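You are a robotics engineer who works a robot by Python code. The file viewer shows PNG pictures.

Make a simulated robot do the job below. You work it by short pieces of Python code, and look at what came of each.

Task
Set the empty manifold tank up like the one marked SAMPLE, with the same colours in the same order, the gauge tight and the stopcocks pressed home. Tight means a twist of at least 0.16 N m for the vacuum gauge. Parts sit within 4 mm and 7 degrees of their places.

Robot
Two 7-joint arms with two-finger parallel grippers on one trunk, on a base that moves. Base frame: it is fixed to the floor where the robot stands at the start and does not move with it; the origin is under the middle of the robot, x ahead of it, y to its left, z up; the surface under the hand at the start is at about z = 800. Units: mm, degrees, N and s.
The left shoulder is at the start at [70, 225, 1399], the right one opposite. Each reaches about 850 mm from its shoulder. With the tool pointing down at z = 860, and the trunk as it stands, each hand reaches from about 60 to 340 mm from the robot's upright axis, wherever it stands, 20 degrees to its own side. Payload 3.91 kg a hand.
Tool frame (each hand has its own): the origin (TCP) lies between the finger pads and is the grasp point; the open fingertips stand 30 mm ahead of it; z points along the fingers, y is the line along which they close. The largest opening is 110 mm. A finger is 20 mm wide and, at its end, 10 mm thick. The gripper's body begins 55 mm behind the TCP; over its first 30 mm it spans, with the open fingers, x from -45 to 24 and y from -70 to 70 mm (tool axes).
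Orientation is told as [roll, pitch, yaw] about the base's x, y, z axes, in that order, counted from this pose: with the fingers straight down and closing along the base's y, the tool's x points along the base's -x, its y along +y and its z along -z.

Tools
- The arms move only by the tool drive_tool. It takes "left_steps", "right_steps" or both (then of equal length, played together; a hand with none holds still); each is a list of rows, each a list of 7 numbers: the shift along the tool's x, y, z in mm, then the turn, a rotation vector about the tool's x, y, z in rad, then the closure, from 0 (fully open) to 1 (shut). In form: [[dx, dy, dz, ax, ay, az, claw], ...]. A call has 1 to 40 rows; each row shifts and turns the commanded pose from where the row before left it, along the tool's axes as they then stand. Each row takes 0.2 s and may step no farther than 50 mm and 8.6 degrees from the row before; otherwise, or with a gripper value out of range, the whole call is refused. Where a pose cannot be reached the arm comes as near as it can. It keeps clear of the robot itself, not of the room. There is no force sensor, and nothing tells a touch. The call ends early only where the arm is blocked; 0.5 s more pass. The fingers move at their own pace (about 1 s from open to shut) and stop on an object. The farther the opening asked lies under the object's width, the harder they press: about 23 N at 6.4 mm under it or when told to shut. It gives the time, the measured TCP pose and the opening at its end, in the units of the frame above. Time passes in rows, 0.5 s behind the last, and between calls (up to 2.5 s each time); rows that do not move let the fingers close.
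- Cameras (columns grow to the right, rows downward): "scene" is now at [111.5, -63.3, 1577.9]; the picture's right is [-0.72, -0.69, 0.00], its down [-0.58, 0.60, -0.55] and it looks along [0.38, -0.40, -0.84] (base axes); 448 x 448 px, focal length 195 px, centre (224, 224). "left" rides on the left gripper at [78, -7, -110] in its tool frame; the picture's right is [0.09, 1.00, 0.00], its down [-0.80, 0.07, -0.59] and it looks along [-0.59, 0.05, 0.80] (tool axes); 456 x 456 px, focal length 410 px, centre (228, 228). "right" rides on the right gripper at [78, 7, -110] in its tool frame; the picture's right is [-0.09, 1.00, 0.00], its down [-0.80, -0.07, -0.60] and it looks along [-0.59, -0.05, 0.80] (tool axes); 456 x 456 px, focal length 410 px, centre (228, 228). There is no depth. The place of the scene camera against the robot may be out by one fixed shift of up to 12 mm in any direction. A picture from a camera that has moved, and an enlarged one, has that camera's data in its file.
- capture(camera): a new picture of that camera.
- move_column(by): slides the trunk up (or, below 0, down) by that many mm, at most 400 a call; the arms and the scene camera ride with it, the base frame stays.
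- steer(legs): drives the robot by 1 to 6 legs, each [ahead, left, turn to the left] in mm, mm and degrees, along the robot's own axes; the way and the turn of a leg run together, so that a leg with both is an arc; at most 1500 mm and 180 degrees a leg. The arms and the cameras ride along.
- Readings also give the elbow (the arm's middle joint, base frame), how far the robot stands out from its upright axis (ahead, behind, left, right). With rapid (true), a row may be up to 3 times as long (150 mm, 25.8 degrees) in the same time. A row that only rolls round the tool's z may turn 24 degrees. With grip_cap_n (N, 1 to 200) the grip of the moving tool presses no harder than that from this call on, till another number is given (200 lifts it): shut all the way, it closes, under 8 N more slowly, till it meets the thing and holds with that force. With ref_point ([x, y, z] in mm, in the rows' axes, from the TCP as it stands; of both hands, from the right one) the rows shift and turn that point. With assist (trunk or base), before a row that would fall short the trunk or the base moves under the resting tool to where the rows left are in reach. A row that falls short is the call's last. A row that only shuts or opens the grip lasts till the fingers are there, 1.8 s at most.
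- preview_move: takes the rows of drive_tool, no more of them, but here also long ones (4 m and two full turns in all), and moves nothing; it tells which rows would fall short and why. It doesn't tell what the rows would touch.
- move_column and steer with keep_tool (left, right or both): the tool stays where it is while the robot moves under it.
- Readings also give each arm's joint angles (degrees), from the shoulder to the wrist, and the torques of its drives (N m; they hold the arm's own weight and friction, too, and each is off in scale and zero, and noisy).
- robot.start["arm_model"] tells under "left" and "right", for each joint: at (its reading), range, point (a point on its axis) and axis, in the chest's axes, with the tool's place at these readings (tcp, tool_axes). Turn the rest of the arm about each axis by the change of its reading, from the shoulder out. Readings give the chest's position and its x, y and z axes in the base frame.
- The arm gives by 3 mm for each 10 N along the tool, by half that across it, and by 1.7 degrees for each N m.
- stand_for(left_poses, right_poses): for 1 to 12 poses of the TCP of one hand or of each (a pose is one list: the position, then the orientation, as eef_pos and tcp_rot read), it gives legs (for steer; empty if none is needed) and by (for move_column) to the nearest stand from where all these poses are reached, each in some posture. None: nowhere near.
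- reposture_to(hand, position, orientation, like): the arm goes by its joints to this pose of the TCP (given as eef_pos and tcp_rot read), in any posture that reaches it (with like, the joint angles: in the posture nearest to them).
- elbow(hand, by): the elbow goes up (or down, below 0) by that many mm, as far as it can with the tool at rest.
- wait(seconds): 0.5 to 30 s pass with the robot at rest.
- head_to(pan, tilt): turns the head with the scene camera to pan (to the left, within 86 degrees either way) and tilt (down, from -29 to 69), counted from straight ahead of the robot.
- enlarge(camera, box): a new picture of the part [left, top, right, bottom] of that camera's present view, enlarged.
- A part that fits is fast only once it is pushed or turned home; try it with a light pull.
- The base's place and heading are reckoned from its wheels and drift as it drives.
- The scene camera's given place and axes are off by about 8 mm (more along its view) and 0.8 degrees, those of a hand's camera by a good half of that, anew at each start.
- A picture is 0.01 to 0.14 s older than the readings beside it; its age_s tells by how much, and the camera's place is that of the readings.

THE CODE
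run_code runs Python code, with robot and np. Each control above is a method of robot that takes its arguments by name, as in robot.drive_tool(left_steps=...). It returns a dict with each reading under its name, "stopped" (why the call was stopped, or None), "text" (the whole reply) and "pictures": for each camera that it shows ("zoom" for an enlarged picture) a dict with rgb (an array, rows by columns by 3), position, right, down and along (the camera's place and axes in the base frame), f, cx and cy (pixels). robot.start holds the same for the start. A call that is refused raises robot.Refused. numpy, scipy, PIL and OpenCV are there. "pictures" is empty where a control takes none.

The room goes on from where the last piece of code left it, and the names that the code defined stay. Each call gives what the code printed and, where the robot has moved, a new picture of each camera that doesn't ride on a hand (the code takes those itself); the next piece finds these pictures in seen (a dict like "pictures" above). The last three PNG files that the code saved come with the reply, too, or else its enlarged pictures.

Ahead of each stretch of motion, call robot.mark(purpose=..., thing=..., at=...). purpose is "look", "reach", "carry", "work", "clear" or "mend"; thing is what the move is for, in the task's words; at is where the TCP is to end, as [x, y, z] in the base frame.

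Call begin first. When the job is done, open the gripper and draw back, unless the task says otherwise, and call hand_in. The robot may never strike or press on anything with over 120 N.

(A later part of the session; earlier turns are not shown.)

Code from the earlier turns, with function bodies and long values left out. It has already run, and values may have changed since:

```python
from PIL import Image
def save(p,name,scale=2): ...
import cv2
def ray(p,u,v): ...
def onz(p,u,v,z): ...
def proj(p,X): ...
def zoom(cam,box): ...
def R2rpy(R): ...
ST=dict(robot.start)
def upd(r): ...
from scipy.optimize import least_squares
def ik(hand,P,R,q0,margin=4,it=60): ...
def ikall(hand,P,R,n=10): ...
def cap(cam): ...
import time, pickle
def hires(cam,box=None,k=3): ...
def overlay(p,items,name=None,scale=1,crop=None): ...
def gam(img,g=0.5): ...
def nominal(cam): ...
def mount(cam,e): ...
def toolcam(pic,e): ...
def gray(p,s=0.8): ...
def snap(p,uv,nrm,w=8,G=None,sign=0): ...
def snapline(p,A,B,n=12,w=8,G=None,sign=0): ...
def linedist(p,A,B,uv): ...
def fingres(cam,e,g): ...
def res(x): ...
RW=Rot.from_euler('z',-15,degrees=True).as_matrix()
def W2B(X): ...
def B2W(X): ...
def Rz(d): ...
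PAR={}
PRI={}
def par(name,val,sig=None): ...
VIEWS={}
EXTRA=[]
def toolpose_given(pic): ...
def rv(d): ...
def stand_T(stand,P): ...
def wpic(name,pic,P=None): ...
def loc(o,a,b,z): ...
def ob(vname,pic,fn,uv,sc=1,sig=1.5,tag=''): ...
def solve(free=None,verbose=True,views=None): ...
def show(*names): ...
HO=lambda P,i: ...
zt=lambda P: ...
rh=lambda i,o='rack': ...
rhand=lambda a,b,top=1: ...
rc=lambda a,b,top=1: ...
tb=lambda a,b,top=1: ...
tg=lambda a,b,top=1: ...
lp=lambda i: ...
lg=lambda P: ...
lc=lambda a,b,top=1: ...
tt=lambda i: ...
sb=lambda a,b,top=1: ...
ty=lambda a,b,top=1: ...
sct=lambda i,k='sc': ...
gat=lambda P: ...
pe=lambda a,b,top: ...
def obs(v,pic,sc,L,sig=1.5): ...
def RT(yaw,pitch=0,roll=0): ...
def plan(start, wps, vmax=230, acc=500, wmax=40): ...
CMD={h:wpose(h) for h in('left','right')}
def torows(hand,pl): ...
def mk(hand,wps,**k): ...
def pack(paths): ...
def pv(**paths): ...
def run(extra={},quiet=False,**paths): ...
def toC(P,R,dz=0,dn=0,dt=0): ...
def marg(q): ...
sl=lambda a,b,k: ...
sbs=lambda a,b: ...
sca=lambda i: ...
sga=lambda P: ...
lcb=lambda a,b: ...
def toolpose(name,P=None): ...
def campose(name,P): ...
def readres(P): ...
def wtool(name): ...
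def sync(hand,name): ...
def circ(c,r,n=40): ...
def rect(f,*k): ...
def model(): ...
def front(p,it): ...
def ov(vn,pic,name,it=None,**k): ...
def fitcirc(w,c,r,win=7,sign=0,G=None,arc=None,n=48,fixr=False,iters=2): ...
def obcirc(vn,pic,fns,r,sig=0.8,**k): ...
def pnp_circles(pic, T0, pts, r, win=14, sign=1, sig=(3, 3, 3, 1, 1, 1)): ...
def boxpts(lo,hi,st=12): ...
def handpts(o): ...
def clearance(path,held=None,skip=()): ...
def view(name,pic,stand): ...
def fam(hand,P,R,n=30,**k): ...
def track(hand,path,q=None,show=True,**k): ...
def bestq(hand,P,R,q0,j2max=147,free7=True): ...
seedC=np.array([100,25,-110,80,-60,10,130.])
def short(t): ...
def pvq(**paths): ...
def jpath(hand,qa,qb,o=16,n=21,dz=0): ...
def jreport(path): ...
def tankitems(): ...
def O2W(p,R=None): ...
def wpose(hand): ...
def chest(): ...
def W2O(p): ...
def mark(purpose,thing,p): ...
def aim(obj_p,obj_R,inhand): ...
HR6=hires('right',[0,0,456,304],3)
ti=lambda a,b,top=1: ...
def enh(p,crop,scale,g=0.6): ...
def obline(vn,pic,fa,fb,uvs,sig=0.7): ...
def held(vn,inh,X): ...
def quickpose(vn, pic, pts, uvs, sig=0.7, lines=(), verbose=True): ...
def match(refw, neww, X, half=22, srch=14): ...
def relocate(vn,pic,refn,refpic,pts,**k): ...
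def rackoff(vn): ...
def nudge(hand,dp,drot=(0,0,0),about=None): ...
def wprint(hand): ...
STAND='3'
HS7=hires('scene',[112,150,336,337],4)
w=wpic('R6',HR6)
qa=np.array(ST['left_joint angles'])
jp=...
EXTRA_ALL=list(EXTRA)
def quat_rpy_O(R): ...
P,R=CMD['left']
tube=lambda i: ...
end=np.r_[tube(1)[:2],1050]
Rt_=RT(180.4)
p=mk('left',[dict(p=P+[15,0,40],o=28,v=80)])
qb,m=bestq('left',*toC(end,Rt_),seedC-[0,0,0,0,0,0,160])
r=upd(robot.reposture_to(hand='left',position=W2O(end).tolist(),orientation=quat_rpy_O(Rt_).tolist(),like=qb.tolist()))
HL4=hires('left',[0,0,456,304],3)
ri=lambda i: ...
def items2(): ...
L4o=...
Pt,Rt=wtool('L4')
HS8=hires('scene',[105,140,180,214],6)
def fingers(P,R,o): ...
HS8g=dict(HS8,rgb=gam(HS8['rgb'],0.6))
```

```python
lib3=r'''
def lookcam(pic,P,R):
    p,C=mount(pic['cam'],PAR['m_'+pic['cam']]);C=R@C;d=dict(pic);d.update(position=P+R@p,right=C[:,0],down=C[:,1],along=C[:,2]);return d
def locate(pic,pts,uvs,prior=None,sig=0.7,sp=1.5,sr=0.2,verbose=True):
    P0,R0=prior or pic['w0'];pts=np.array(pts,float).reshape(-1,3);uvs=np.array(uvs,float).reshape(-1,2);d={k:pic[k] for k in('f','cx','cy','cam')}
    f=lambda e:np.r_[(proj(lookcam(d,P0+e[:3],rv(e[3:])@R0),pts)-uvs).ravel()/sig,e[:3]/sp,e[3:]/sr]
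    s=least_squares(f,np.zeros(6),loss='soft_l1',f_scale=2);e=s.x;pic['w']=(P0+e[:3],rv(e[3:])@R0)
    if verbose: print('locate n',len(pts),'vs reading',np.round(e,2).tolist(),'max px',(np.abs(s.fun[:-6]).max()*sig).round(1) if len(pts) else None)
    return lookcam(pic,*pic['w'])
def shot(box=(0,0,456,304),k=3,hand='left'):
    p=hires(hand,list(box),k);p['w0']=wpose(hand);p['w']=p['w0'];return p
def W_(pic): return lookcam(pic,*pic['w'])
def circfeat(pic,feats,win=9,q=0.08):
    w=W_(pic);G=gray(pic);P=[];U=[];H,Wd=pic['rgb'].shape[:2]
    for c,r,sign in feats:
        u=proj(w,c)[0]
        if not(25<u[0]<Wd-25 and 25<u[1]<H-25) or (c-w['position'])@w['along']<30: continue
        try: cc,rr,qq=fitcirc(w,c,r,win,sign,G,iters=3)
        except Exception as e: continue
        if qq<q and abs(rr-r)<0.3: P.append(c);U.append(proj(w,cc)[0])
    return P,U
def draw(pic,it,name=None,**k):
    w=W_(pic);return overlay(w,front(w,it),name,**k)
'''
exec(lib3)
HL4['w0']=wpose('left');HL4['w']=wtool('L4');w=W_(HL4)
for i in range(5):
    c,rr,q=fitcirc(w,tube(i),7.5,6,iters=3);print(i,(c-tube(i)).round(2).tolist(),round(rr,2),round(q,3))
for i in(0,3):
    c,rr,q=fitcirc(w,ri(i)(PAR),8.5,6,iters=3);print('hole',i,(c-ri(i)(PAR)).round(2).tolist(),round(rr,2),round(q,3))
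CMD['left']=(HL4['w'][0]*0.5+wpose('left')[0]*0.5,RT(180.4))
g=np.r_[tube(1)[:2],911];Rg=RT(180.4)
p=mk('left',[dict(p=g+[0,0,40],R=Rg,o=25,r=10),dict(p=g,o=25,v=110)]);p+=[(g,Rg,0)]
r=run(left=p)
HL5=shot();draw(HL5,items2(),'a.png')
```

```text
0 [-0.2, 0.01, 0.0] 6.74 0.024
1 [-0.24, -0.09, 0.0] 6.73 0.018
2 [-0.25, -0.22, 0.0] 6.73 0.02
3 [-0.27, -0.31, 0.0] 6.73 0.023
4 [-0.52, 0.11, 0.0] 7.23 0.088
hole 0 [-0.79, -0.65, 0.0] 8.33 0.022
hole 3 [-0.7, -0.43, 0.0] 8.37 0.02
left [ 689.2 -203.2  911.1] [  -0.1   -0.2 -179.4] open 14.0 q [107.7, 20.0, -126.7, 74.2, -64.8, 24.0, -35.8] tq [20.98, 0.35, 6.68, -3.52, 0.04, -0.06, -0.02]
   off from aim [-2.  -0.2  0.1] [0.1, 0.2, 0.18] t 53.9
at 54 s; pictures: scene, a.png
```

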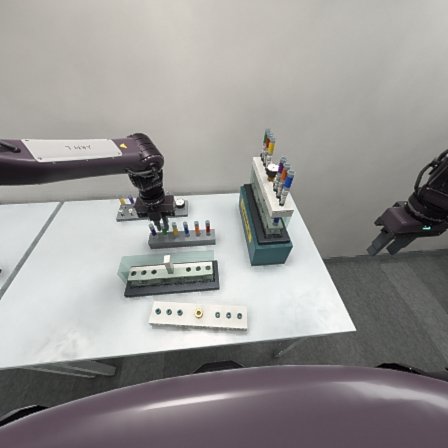

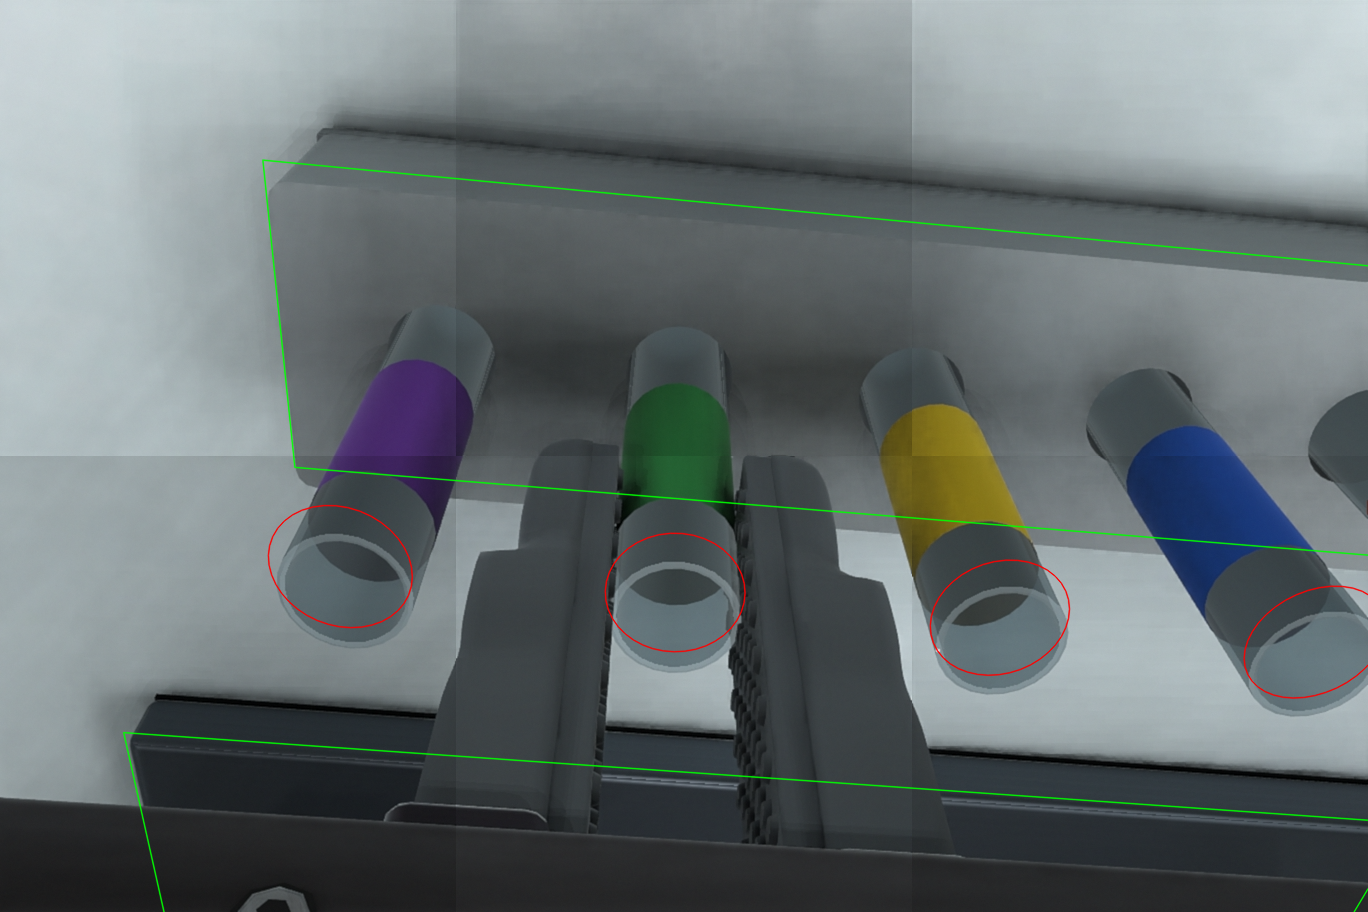

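```python
view('L5',HL5,'3');VIEWS['L4']['stale']=False
for n,v in VIEWS.items():
    if v['cam']!='scene': PRI['v_'+n]=(np.zeros(6),np.array([1.5]*3+[.15]*3))
for n in['R7','R8','R9','R10','R11','R12']: VIEWS[n]['stale']=True
obs('L5',HL5,1,[(tt(0),(345,590)),(tt(1),(676,616)),(tt(2),(999,639)),(sb(1,1,0),(319,128)),(sb(1,1),(263,179)),(sb(-1,1),(297,485)),(tb(1,1,0),(156,695)),(tb(1,1),(128,741))],2)
t0=time.time();solve(free=[k for k in PAR if k not in('v_R7','v_R8','v_R9','v_R10','v_R11','v_R12','v_S8')]);print(time.time()-t0)
show('m_left','m_right','g_left','g_right','fg','st_3','zt','tank','tankd','stand','standd','rackin','rackz','lid','lidd','v_L4','v_L5')
for n,v in VIEWS.items():
    if v['cam']!='scene':
        p,R=toolpose(n);print(n,'read-fit',B2W(v['Pr']-p),'camgiven-fit',B2W(v['P']-p))
print(wtool('L5')[0],wtool('L4')[0])
```

```text
rms 0.59 outliers [('S2', '(868, 173)', [3.4, -0.6]), ('S2', '(725, 279)', [3.4, 0.2])]
45.14211463928223
m_left [-1.22, 0.46, -1.81, -0.23, 0.25, -0.13] +- [0.32, 0.12, 0.45, 0.04, 0.08, 0.05]
m_right [7.41, -0.65, -1.64, 0.19, -0.14, -0.01] +- [0.36, 0.11, 0.44, 0.04, 0.07, 0.04]
g_left [0.32, 0.45, 0.2, 0.0, 0.07, 0.03] +- [0.7, 0.72, 0.68, 0.08, 0.08, 0.08]
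g_right [1.3, 0.02, -1.15, 0.0, 0.1, -0.09] +- [0.65, 0.65, 0.66, 0.07, 0.08, 0.07]
fg [9.54, 55.08, 23.17, 24.11, 24.48, -63.73] +- [0.07, 0.18, 0.23, 0.39, 0.21, 0.4]
st_3 [1.18, 1.95, -0.28] +- [0.92, 1.21, 0.11]
zt [799.1] +- [0.72]
tank [541.27, -237.04, 0.34] +- [0.49, 0.48, 0.07]
tankd [48.71, 143.91, 15.97, 28.6, 132.66, 110.33] +- [0.15, 0.22, 0.37, 0.13, 0.19, 0.54]
stand [691.19, -259.54, 0.47] +- [0.56, 0.51, 0.1]
standd [37.8, 104.32, 24.71, 119.6, 34.36] +- [0.09, 0.4, 0.15, 0.21, 0.41]
rackin [541.1, -237.52, 90.33] +- [0.75, 0.58, 0.23]
rackz [18.35] +- [0.99]
lid [415.13, -319.24, -7.72] +- [0.48, 0.47, 0.08]
lidd [28.79, 132.83, 29.5, 39.64, 42.36] +- [0.15, 0.24, 0.65, 0.58, 0.99]
v_L4 [1.46, -0.62, -1.05, -0.02, -0.02, 0.01] +- [0.8, 0.79, 0.75, 0.1, 0.1, 0.1]
v_L5 [0.71, -1.24, -0.65, -0.04, 0.05, -0.0] +- [0.79, 0.79, 0.74, 0.1, 0.1, 0.1]
L0 read-fit [0.  0.4 0.3] camgiven-fit [-1.4 -0.5 -1.5]
R0 read-fit [ 0.7 -0.2 -1.3] camgiven-fit [-1.5  0.2 -0. ]
L1 read-fit [ 0.6 -0.8 -0.2] camgiven-fit [-0.6  1.9 -0.5]
R1 read-fit [-0.1 -0.7  0.4] camgiven-fit [-1.4 -1.2  2. ]
R2 read-fit [ 0.4  0.7 -0.5] camgiven-fit [-0.6 -1.6  1.1]
L2 read-fit [ 0.5 -0.3 -0.2] camgiven-fit [-1.2  0.9 -0. ]
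R3 read-fit [-0.4  0.3 -0.2] camgiven-fit [-0.4 -1.4  1.9]
L3 read-fit [-0.1  0.6 -0.2] camgiven-fit [-0.2  0.8 -0.2]
R4 read-fit [-0.3  0.1  0.2] camgiven-fit [ 1.  -1.5  0.8]
R5 read-fit [0.4 0.1 0.5] camgiven-fit [-0.1 -0.2  3.1]
R6 read-fit [-0.9 -0.2  0.4] camgiven-fit [-1.1  0.   0.9]
R7 read-fit [-0.1  1.1 -0. ] camgiven-fit [-1.4 -0.1  1. ]
R8 read-fit [-0.5 -0.7  0.2] camgiven-fit [0.2 1.  1. ]
R9 read-fit [0.5 0.6 0. ] camgiven-fit [-1.4  1.2 -0. ]
R10 read-fit [0.2 0.2 0.7] camgiven-fit [-0.2 -0.9  2.4]
R11 read-fit [ 0.6 -0.3  1.4] camgiven-fit [ 0.4 -1.2  0.6]
R12 read-fit [ 1.4 -0.4  0. ] camgiven-fit [-1.1 -0.1  1.3]
L4 read-fit [ 0.8 -0.6  0. ] camgiven-fit [-1.4 -0.3  0.9]
L5 read-fit [-0.3 -0.   0.3] camgiven-fit [-0.8  0.5  0.5]
[ 691.1 -202.7  910.8] [ 692.5 -202.3 1050.1]
at 54 s; pictures: none, as the robot has not moved
```

```python
hole=lambda i:ri(i)(PAR)
CMD['left']=(np.array([691.2,-202.8,910.9]),RT(180.5))
def carry_path(hand,P1,R1,zc,r1=28,r2=18,vup=200,vdn=150,o=None):
    P0=CMD[hand][0];w=[dict(p=[P0[0],P0[1],zc],r=r1,v=vup),dict(p=[P1[0],P1[1],zc],R=R1,r=r2),dict(p=P1,v=vdn)]
    if o is not None: w[1]['o']=o
    return mk(hand,w)
h=hole(5);P1=np.r_[h[:2],974]
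p=carry_path('left',P1,RT(180.4),1040);t=pv(left=p+plan((P1,RT(180.4),0),[dict(p=P1-[0,0,45])]));assert 'every row' in t
mark('carry','green tube',np.r_[h[:2],929])
r=run(left=p)
H=shot();draw(H,items2(),'a.png');save(H,'b.png',1)
```

```text
14 rows: every row is in reach
left [ 541.3 -123.9  974.5] [  -0.1   -0.2 -179.5] open 14.2 q [129.1, 49.5, -130.4, 116.8, -71.3, 17.7, -28.6] tq [13.61, -4.09, 7.17, -2.9, 0.07, -0.05, -0.07]
   off from aim [0.9 1.8 0.5] [0.1, 0.2, 0.12] t 56.6
at 57 s; pictures: scene, a.png, b.png
```

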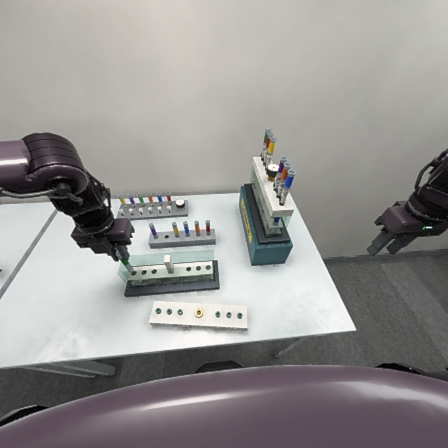

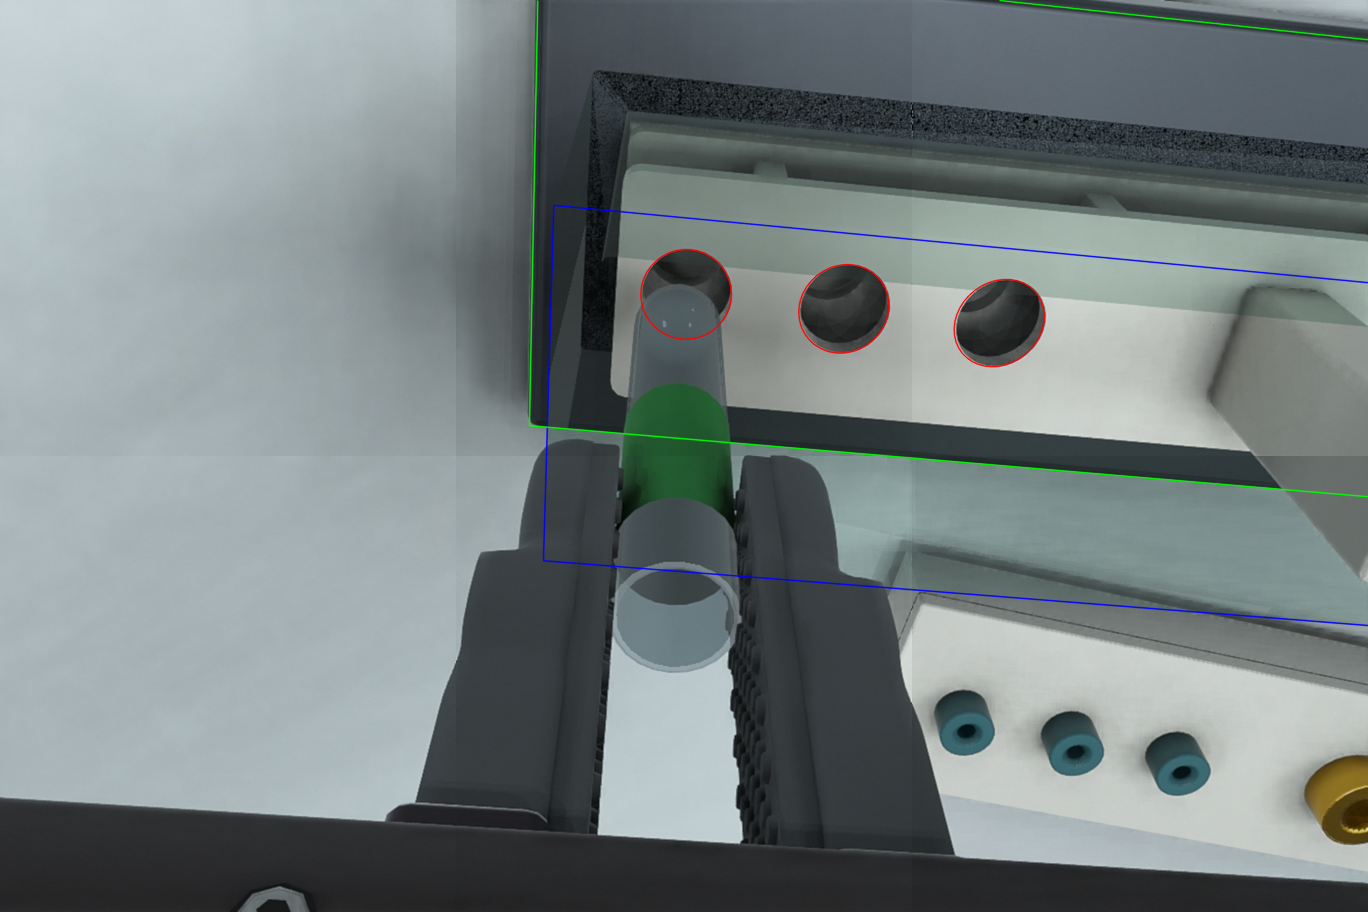

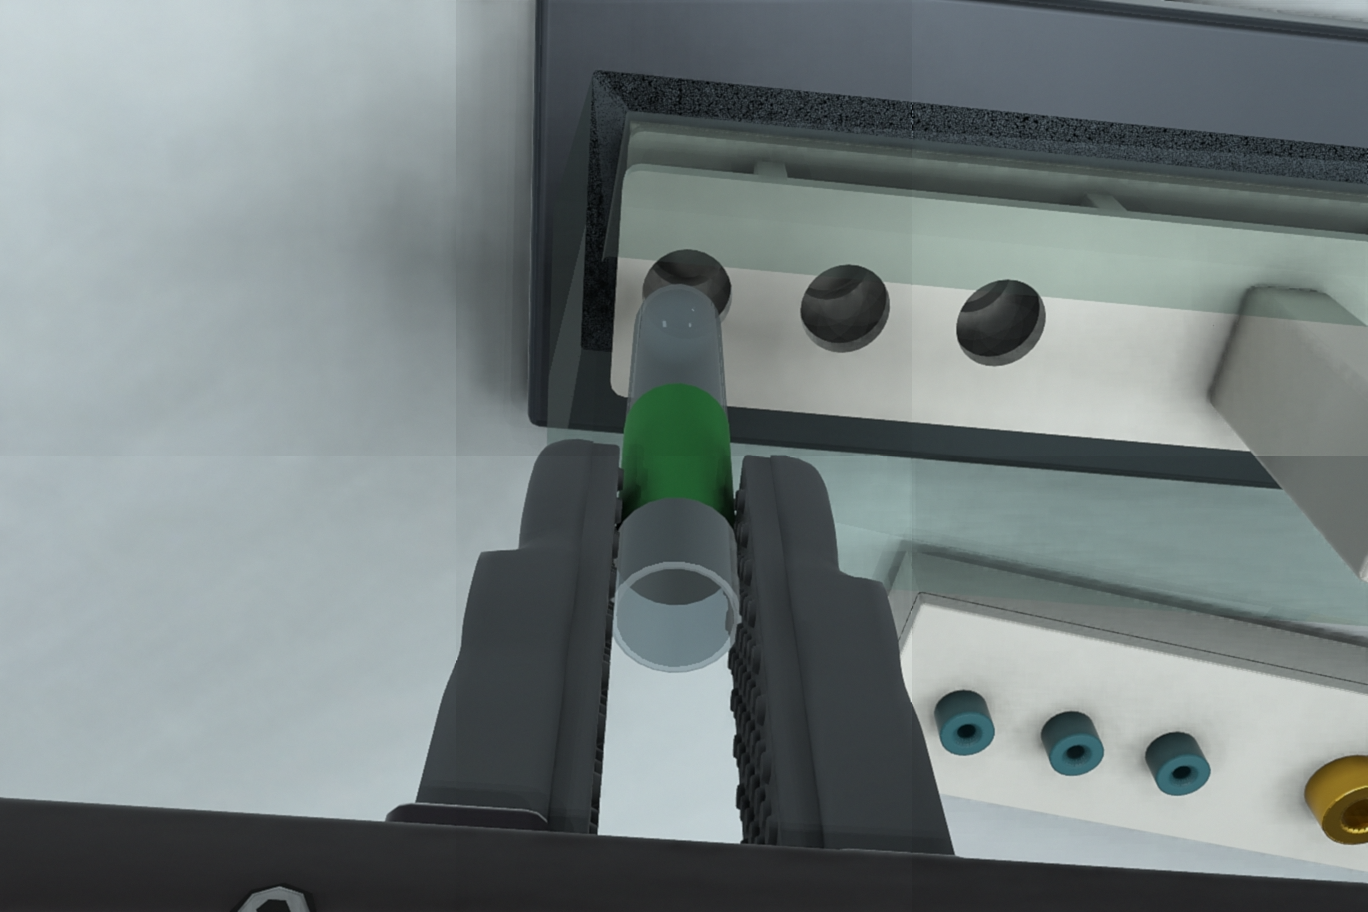

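```python
def holefeats(free): return [(hole(i),8.45,1) for i in free]
P,U=circfeat(H,holefeats([3,4]));P+=[tg(1,1,0)(PAR)];U+=[(594,70)]
w=locate(H,P,U);Pt,Rt=H['w']
tc=toolcam(H,PAR['m_left'])
o,d=ray(tc,678,325.5);print('tip centre candidates',[(o+d*(z-o[2])/d[2]).round(1).tolist() for z in(96,100,104)],'radius px',[round(7.5*H['f']/((o+d*(z-o[2])/d[2]-o)@tc['along']),1) for z in(96,100,104)])
def toolz(pic): # tool-frame camera with z flipped up, for circle fits of held parts
    tc=toolcam(pic,PAR['m_'+pic['cam']]);F=np.diag([1,-1,-1.]);d=dict(tc)
    for k in('position','right','down','along'): d[k]=F@tc[k]
    return d
c,rr,q=fitcirc(toolz(H),[0,0,-7.5],7.5,5,sign=0,arc=(120,240),iters=3);print('mouth',c,rr,q)
tip=Pt+Rt@[0,0,100];print('tip',tip,'hole',hole(5),'tool',Pt,R2rpy(Rt))
```

```text
locate n 3 vs reading [-0.26, 0.01, -0.76, 0.05, 0.13, 0.18] max px 0.4
tip centre candidates [[1.5, 0.3, 96.0], [0.1, 0.4, 100.0], [-1.4, 0.5, 104.0]] radius px [np.float64(43.5), np.float64(42.7), np.float64(41.9)]
mouth [-1.  -0.1 -7.5] 6.787110012369815 0.01755756818350296
tip [ 540.5 -123.7  873.7] hole [ 540.4 -125.7  856.7] tool [ 541.  -123.9  973.7] [  -0.1   -0.3 -179.3]
at 57 s; pictures: none, as the robot has not moved
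```

```python
d=hole(5)-tip;d[2]=0
P1,R1_=nudge('left',d*0.9+[0,0,-8])
p=mk('left',[dict(p=P1,v=60),dict(p=[P1[0],P1[1],933],v=90),dict(p=[P1[0],P1[1],927],v=30)])
r=run(left=p)
H=shot();P,U=circfeat(H,holefeats([3,4]));locate(H,P,U);print(H['w'][0])
c,rr,q=fitcirc(toolz(H),[-1,0,-7.5],6.75,7,iters=3);print('mouth',c,rr,q)
draw(H,items2(),'a.png')
```

```text
left [ 542.  -126.8  940.7] [  -1.4    0.2 -179.5] open 14.1 q [123.0, 48.2, -129.7, 115.3, -69.5, 12.7, -28.1] tq [1.5, -3.75, 0.15, -0.35, 2.18, 0.04, 0.03]
   off from aim [ 1.5  0.7 13.7] [1.4, -0.19, 0.12] t 57.9
locate n 2 vs reading [-0.13, 0.44, 0.32, 0.01, 0.0, 0.01] max px 0.1
[ 541.8 -126.4  941. ]
mouth [-0.5 -0.2 -7.5] 7.24427075507288 0.09643336705625005
at 58 s; pictures: scene, a.png
```

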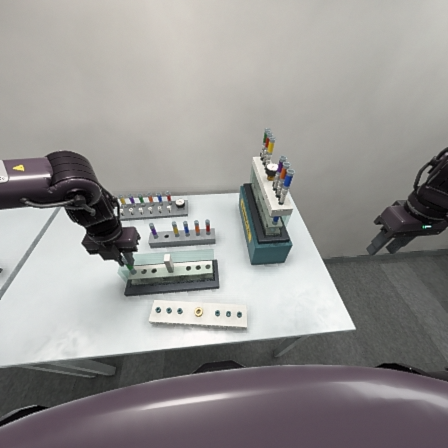

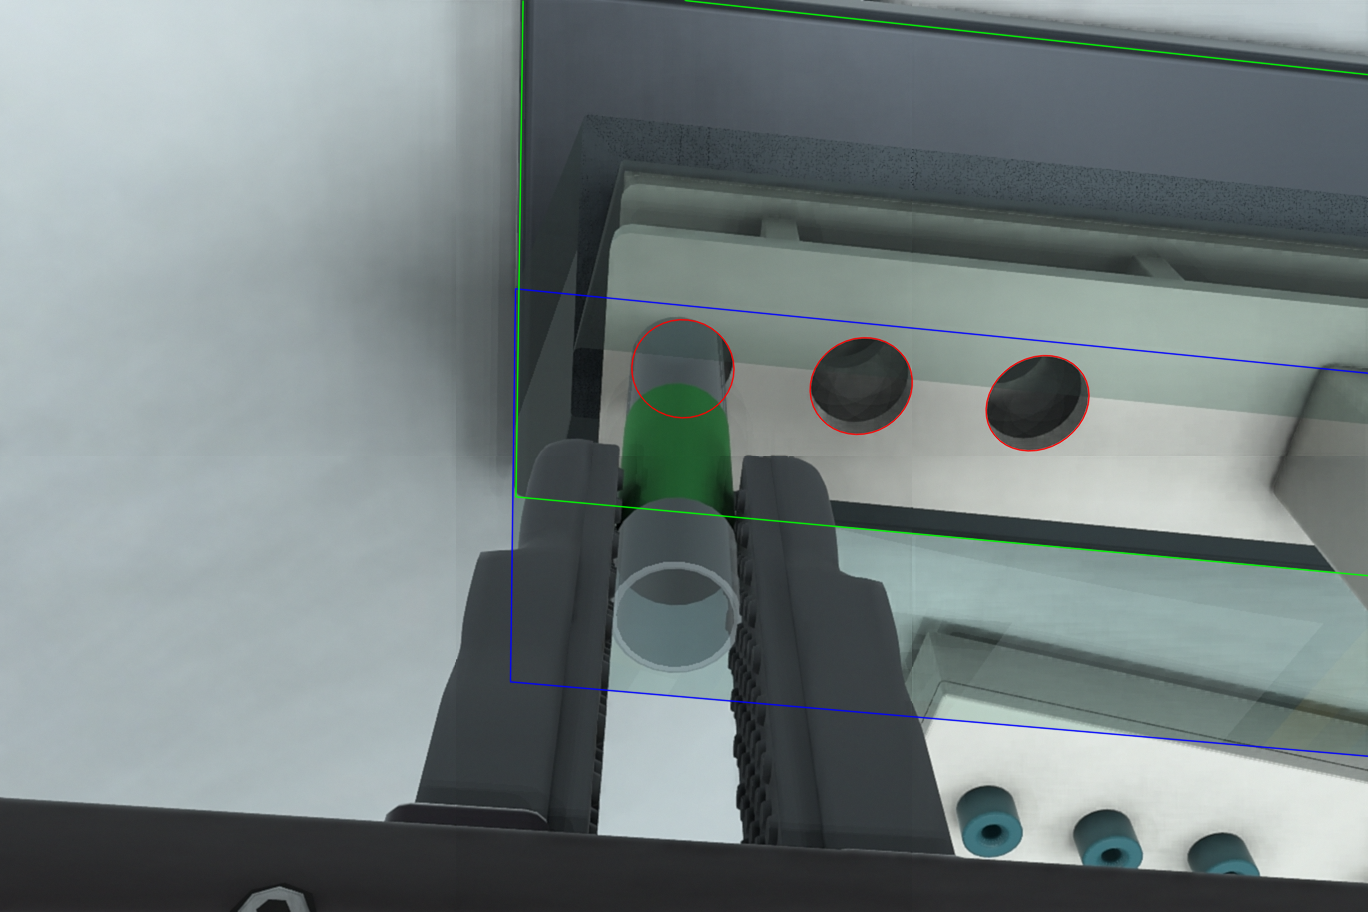

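```python
P,R=CMD['left'];mark('mend','green tube',np.r_[P[:2],928])
R90=RT(90.35)
p=mk('left',[dict(p=[P[0],P[1],945],v=80)])
p+=plan((p[-1][0],R,0),[dict(p=[P[0]+0.2,P[1]+0.3,945],R=R90)],wmax=100)
t=pv(left=p+plan((p[-1][0],R90,0),[dict(p=[P[0],P[1],927])]));assert 'every row' in t
r=run(left=p)
H=shot();P,U=circfeat(H,holefeats([3,4]));locate(H,P,U);print(H['w'][0],R2rpy(H['w'][1]),hole(5))
draw(H,items2()+[(rect(ti),(255,255,0))],'a.png')
```

```text
11 rows: every row is in reach
left [ 541.9 -127.2  945.7] [ 0.1 -0.2 90.4] open 14.0 q [124.4, 49.4, -130.0, 116.3, -69.4, 13.7, -118.4] tq [14.8, -3.12, 7.65, -1.84, -0.06, 0.12, -0.05]
   off from aim [1.3 0.1 0.7] [0.2, 0.1, 0.07] t 60.2
locate n 1 vs reading [-0.54, -0.01, 0.02, -0.0, 0.01, -0.0] max px 0.0
[ 541.4 -127.2  945.7] [ 0.1 -0.2 90.4] [ 540.4 -125.7  856.7]
at 60 s; pictures: scene, a.png
```

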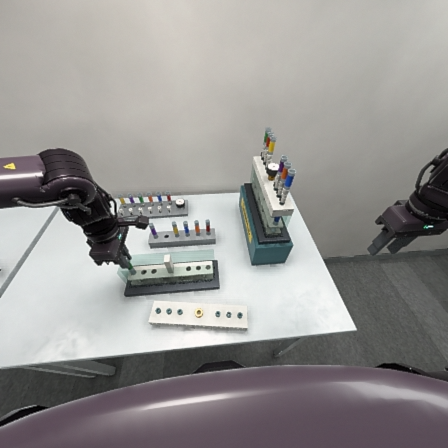

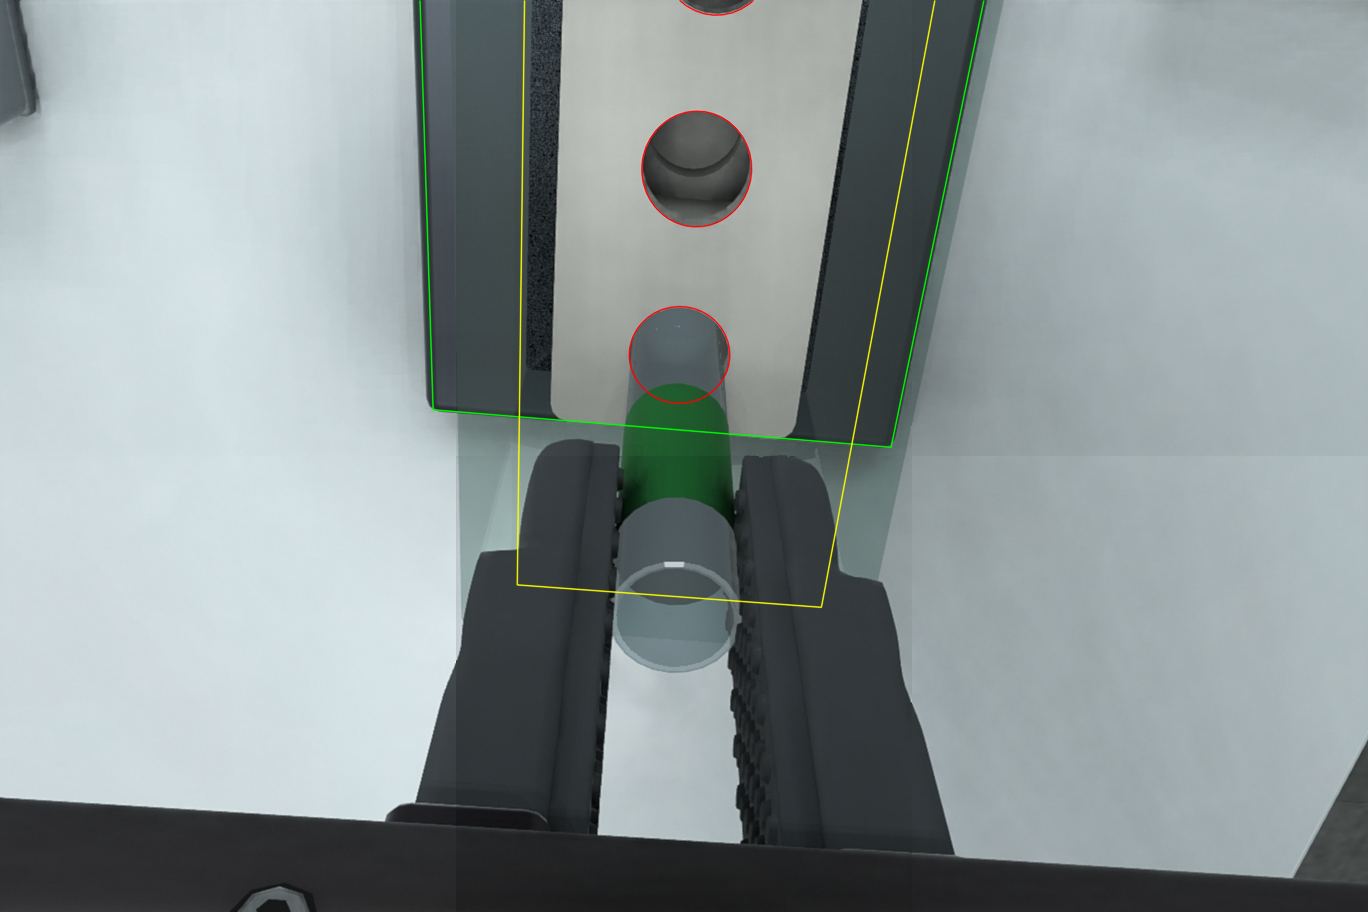

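```python
mark('carry','green tube',np.r_[hole(5)[:2],927])
P1,R1_=nudge('left',[-0.7,0.5,-8])
p=mk('left',[dict(p=P1,v=50),dict(p=[P1[0],P1[1],927],v=30)])
r=run(left=p)
H=shot([152,0,304,304]);P,U=circfeat(H,holefeats([3,4]));locate(H,P,U);print(H['w'][0],R2rpy(H['w'][1]))
draw(H,items2()+[(rect(ti),(255,255,0))],'a.png')
```

```text
left [ 539.4 -124.9  927.8] [ 0.  -0.2 90.4] open 14.0 q [122.2, 49.7, -130.7, 116.3, -67.7, 11.4, -118.5] tq [13.52, -3.6, 6.57, -1.68, -0.12, 0.16, -0.03]
   off from aim [-0.5  1.8  0.8] [0.2, 0.0, 0.07] t 61.2
locate n 1 vs reading [-0.43, -0.93, -0.22, -0.02, 0.01, -0.0] max px 0.0
[ 539.  -125.9  927.6] [ 0.  -0.2 90.4]
at 61 s; pictures: scene, a.png
```

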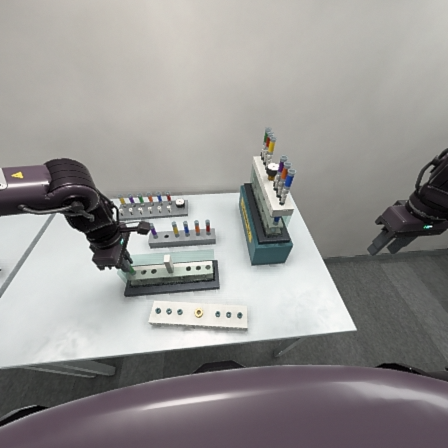

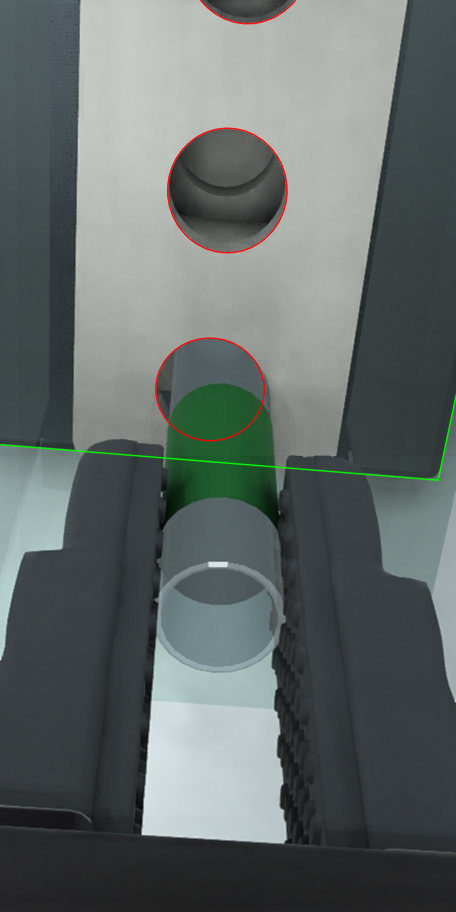

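```python
def bandx(pic):
    tz=toolz(pic);best=None
    c,rr,q=fitcirc(tz,[-0.3,0,-56.5],7.55,14,sign=0,arc=(-60,60),iters=3,fixr=True,n=30)
    return c,q
print('green band',bandx(H));BAND0=bandx(H)[0]
def goto_grip(i,name,openw=20,zt_=965):
    P,R=CMD['left'];g=np.r_[tube(i)[:2]+[-0.2,0],911]
    mark('clear',name[0],P+[0,0,zt_-P[2]])
    p=[(P,R,openw)]+plan((P,R,openw),[dict(p=[P[0],P[1],zt_],r=22,v=150),dict(p=[g[0],g[1],zt_],R=R90,o=27,r=22),dict(p=g,v=120)]);p+=[(g,R90,0)]
    t=pv(left=p);assert 'every row' in t
    mark('reach',name[1],g)
    r=run(left=p);assert not r['stopped']
    H=shot([152,0,304,304]);print('band',bandx(H));return H
H=goto_grip(5,('green tube','red tube'));draw(H,items2(),'a.png')
```

```text
green band (array([ -0.2,  -0.1, -56.5]), 0.027050301002510935)
13 rows: every row is in reach
left [ 692.  -354.   911.4] [ 0.2 -0.1 90.3] open 14.0 q [104.5, -2.1, -124.4, 60.3, -65.7, 29.3, -115.8] tq [21.08, 1.58, 5.51, -4.04, 0.03, -0.02, -0.02]
   off from aim [0.2 0.1 0.4] [0.1, 0.2, -0.03] t 65.4
band (array([  2.5,   0.3, -56.5]), 0.01607572128037882)
at 65 s; pictures: scene, a.png
```

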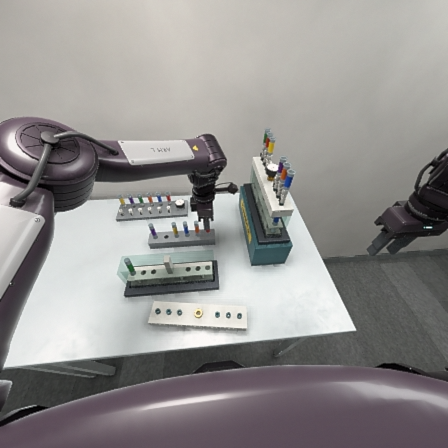

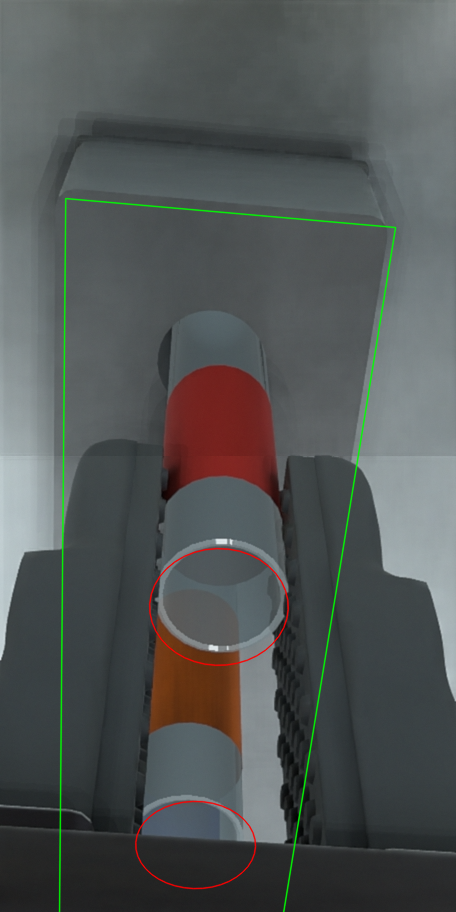

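```python
def tipinhand(H):
    c,q=bandx(H);return np.array([c[0]+0.3,-c[1]+0.3,100.])
def tube_hover(hi,name,H0):
    tipl=tipinhand(H0);h=hole(hi);P1=np.r_[(h-R90@tipl)[:2],973]
    p=carry_path('left',P1,R90,1040);t=pv(left=p+plan((P1,R90,0),[dict(p=P1-[0,0,46])]));assert 'every row' in t
    mark('carry',name,np.r_[P1[:2],927]);r=run(left=p);assert not r['stopped']
    H=shot([152,0,304,304]);tipl=tipinhand(H)
    P,U=circfeat(H,holefeats([j for j in(hi-1,hi-2) if j>=0]))
    w=W_(H);cc,rr,qq=fitcirc(w,h,8.45,10,1,arc=(200,340),iters=3,fixr=True,n=30);print('target hole',(cc-h).round(2).tolist(),qq)
    if qq<0.08: P.append(h);U.append(proj(w,cc)[0])
    locate(H,P,U);Pt,Rt=H['w'];tip=Pt+Rt@tipl;d=h-tip;print('tip in hand',tipl,'tip',tip,'to hole',d)
    draw(H,items2()+[(circ(tip,7.5),(255,255,0))],'a.png');return H,d
H,d=tube_hover(4,'red tube',H)
```

```text
16 rows: every row is in reach
left [ 541.6 -152.5  973.7] [ 0.2 -0.1 90.3] open 14.0 q [126.5, 45.8, -126.9, 116.9, -70.8, 17.6, -114.1] tq [14.55, -2.71, 7.38, -2.58, 0.09, 0.0, -0.01]
   off from aim [0.9 0.3 0.7] [0.1, 0.2, -0.03] t 68.4
target hole [-0.01, 0.65, 0.0] 0.011052168555774955
locate n 2 vs reading [-0.02, -0.29, -0.85, -0.02, 0.0, 0.0] max px 0.2
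tip in hand [  9.5  -0.2 100. ] tip [ 541.5 -162.1  872.8] to hole [ -0.9   6.5 -16.1]
at 68 s; pictures: scene, a.png
```

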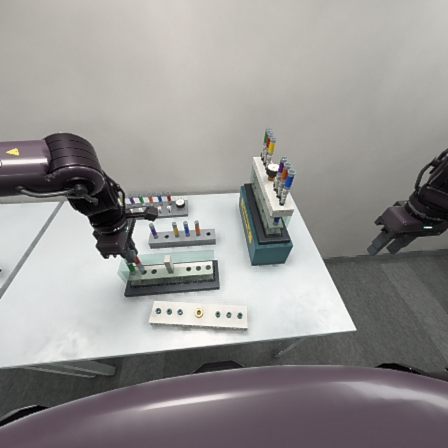

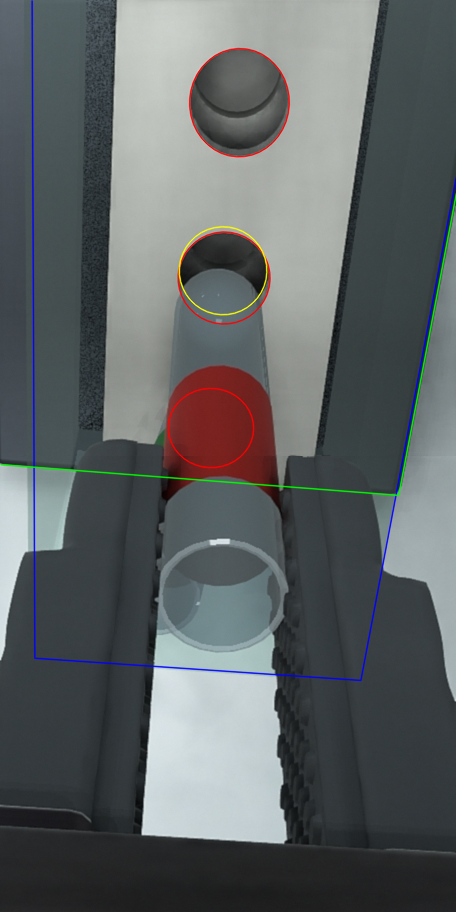

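```python
def bandx(pic):
    tz=toolz(pic);im=pic['rgb'].astype(float);sat=np.clip((im.max(2)-im.min(2))/(im.max(2)+10)*300,0,255)
    tz['rgb']=np.repeat(sat[...,None],3,2)
    c,rr,q=fitcirc(tz,[0.5,0,-56.5],7.55,30,sign=-1,arc=(-50,50),iters=4,fixr=True,n=30)
    return c,q
tipl=tipinhand(H);Pt,Rt=H['w'];d=hole(4)-(Pt+Rt@tipl);print(tipl,d);assert np.abs(d[:2]).max()<3
def tube_seat(d,hi):
    P1,R1_=nudge('left',[d[0]*0.7,d[1]*0.7,-8])
    p=mk('left',[dict(p=P1,v=60),dict(p=[P1[0],P1[1],934],v=90),dict(p=[P1[0],P1[1],926.5],v=30)])
    r=run(left=p);H=shot([152,0,304,304]);print('band',bandx(H));draw(H,items2(),'a.png');return H
H=tube_seat(d,4)
```

```text
[  2.8   0.1 100. ] [ -0.5  -0.3 -16.1]
left [ 542.4 -153.1  927.4] [ 0.2 -0.1 90.3] open 14.0 q [120.5, 45.1, -128.7, 115.9, -66.6, 12.0, -114.1] tq [12.22, -3.08, 5.66, -1.65, 0.13, 0.0, -0.04]
   off from aim [ 2.  -0.1  0.9] [0.1, 0.2, -0.03] t 69.6
band (array([  2.5,   0.2, -56.5]), 0.01932860000694614)
at 70 s; pictures: scene, a.png
```

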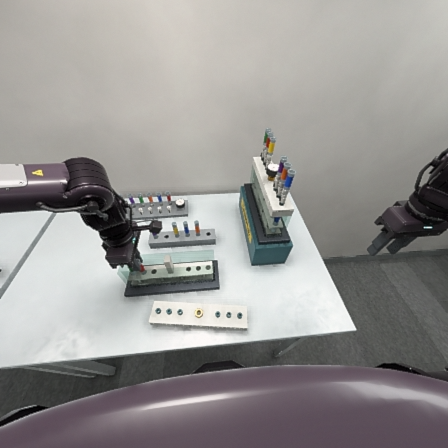

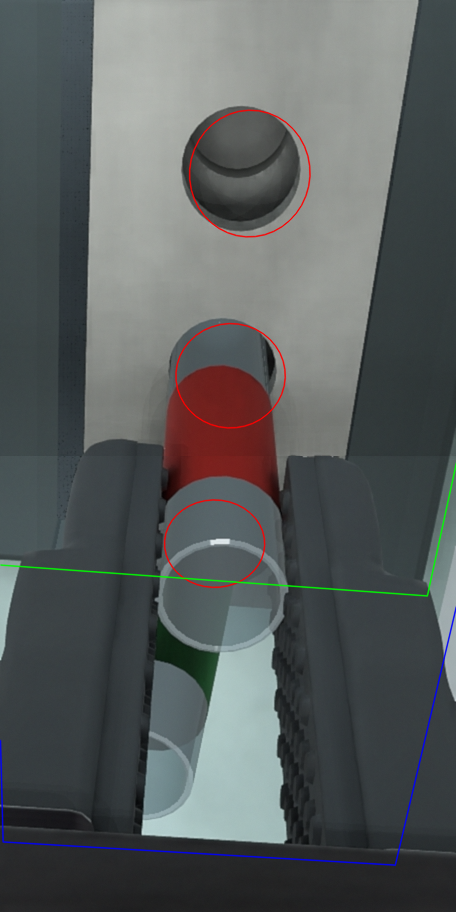

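```python
def tube_cycle(si,hi,prev,name):
    H0=goto_grip(si,(prev,name));assert 12.5<ST['left_opening']<16
    c,q=bandx(H0);assert q<0.1 and abs(c[0])<5
    H,d=tube_hover(hi,name,H0);assert np.abs(d[:2]).max()<3
    Image.open('a.png').save('b.png')
    return tube_seat(d,hi)
H=tube_cycle(2,3,'red tube','yellow tube')
```

```text
11 rows: every row is in reach
left [ 690.6 -241.2  910.8] [ 0.2  0.1 90.5] open 14.1 q [107.9, 15.1, -126.7, 73.4, -63.6, 25.4, -121.4] tq [20.94, -0.56, 6.89, -3.11, -0.11, 0.29, 0.03]
   off from aim [-0.2 -0.6 -0.2] [-0.1, 0.2, 0.17] t 72.9
band (array([ -0.8,   0.1, -56.5]), 0.023750922743053238)
14 rows: every row is in reach
left [ 543.  -186.5  973.8] [ 0.1  0.  90.5] open 14.4 q [125.8, 39.8, -125.5, 116.4, -68.3, 19.1, -108.4] tq [14.04, -2.47, 7.21, -2.52, 0.11, -0.09, 0.05]
   off from aim [ 2.  -0.4  0.8] [-0.0, 0.1, 0.17] t 75.6
target hole [1.17, 0.84, 0.0] 0.015932892010238398
locate n 1 vs reading [-1.09, -0.72, -0.2, -0.03, 0.04, 0.0] max px 0.0
tip in hand [ -0.5   0.2 100. ] tip [ 541.4 -186.8  873.6] to hole [ -0.6   1.2 -16.9]
left [ 541.  -185.6  928.3] [ 0.  -0.1 90.4] open 14.4 q [119.9, 39.4, -127.7, 115.7, -64.5, 12.9, -108.4] tq [14.84, -1.48, 6.55, -1.66, 0.08, -0.11, 0.02]
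   off from aim [ 0.4 -0.3  1.8] [0.1, 0.0, 0.07] t 77.1
band (array([ -0.8,   0.1, -56.5]), 0.019451569316180972)
at 77 s; pictures: scene, b.png, a.png
```

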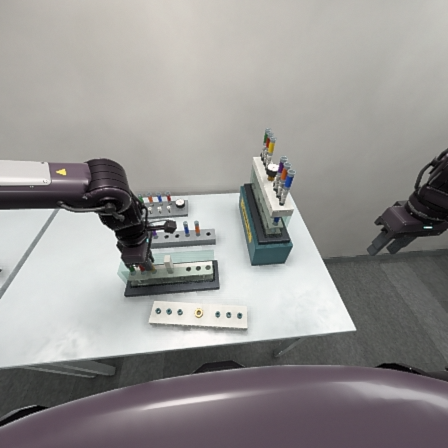

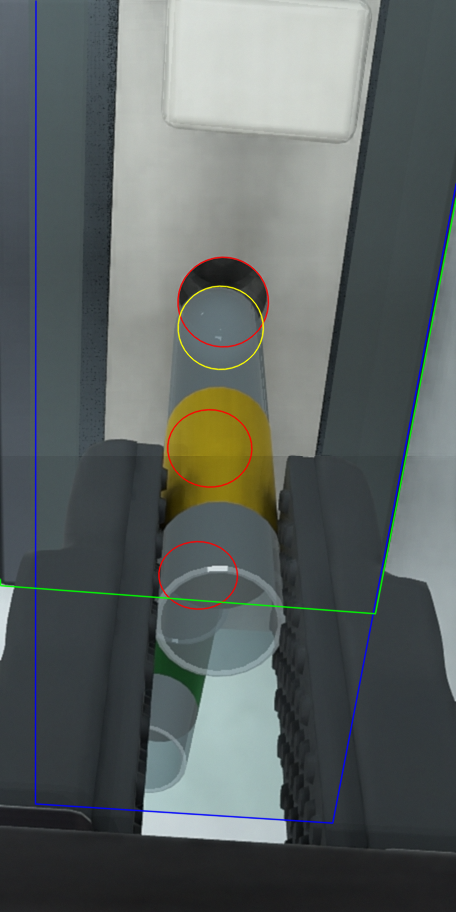

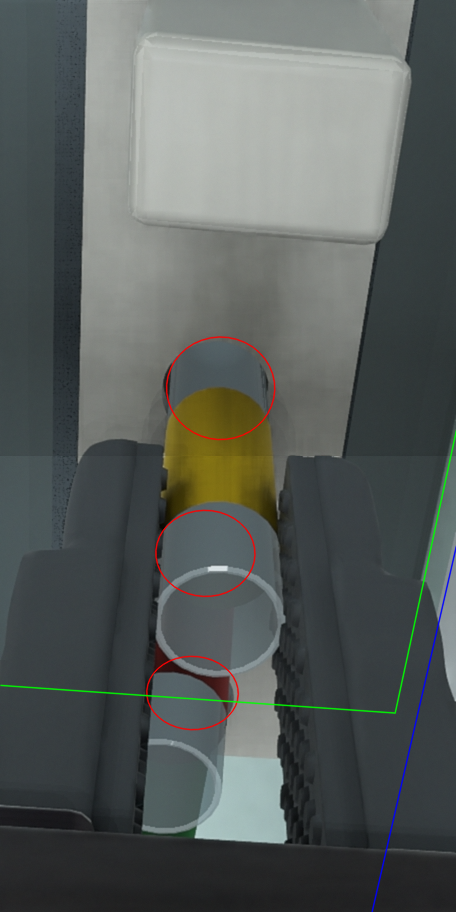

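```python
H=tube_cycle(0,2,'yellow tube','purple tube')
```

```text
10 rows: every row is in reach
left [ 690.9 -163.6  912. ] [ 0.1  0.  89.9] open 14.3 q [108.1, 25.1, -127.1, 75.4, -65.4, 22.9, -130.6] tq [20.8, -1.11, 6.87, -3.47, 0.04, -0.02, -0.01]
   off from aim [0.7 1.4 1. ] [-0.0, 0.1, -0.43] t 80.4
band (array([  0.7,   0.1, -56.5]), 0.015107876855565472)
14 rows: every row is in reach
left [ 540.7 -287.1  973.4] [ 0.1  0.  89.9] open 14.1 q [121.0, 23.9, -118.0, 111.3, -66.2, 21.0, -95.7] tq [15.84, 0.03, 7.24, -3.49, 0.0, 0.07, -0.05]
   off from aim [-0.8  1.3  0.4] [-0.0, 0.1, -0.43] t 83.2
target hole [0.92, 0.74, 0.0] 0.015036083742761441
locate n 2 vs reading [-0.85, -0.47, -0.59, -0.02, 0.03, 0.01] max px 0.2
tip in hand [  1.    0.2 100. ] tip [ 539.5 -288.6  872.8] to hole [  1.9  -0.8 -16.1]
left [ 543.6 -287.1  927.7] [ 0.1 -0.1 89.9] open 14.1 q [115.5, 22.4, -120.8, 109.5, -63.1, 15.5, -96.1] tq [13.6, 0.18, 5.49, -2.11, 0.26, -0.21, 0.0]
   off from aim [0.7 1.9 1.2] [0.1, 0.1, -0.43] t 84.4
band (array([  0.8,   0. , -56.5]), 0.015610180449042943)
at 84 s; pictures: scene, b.png, a.png
```

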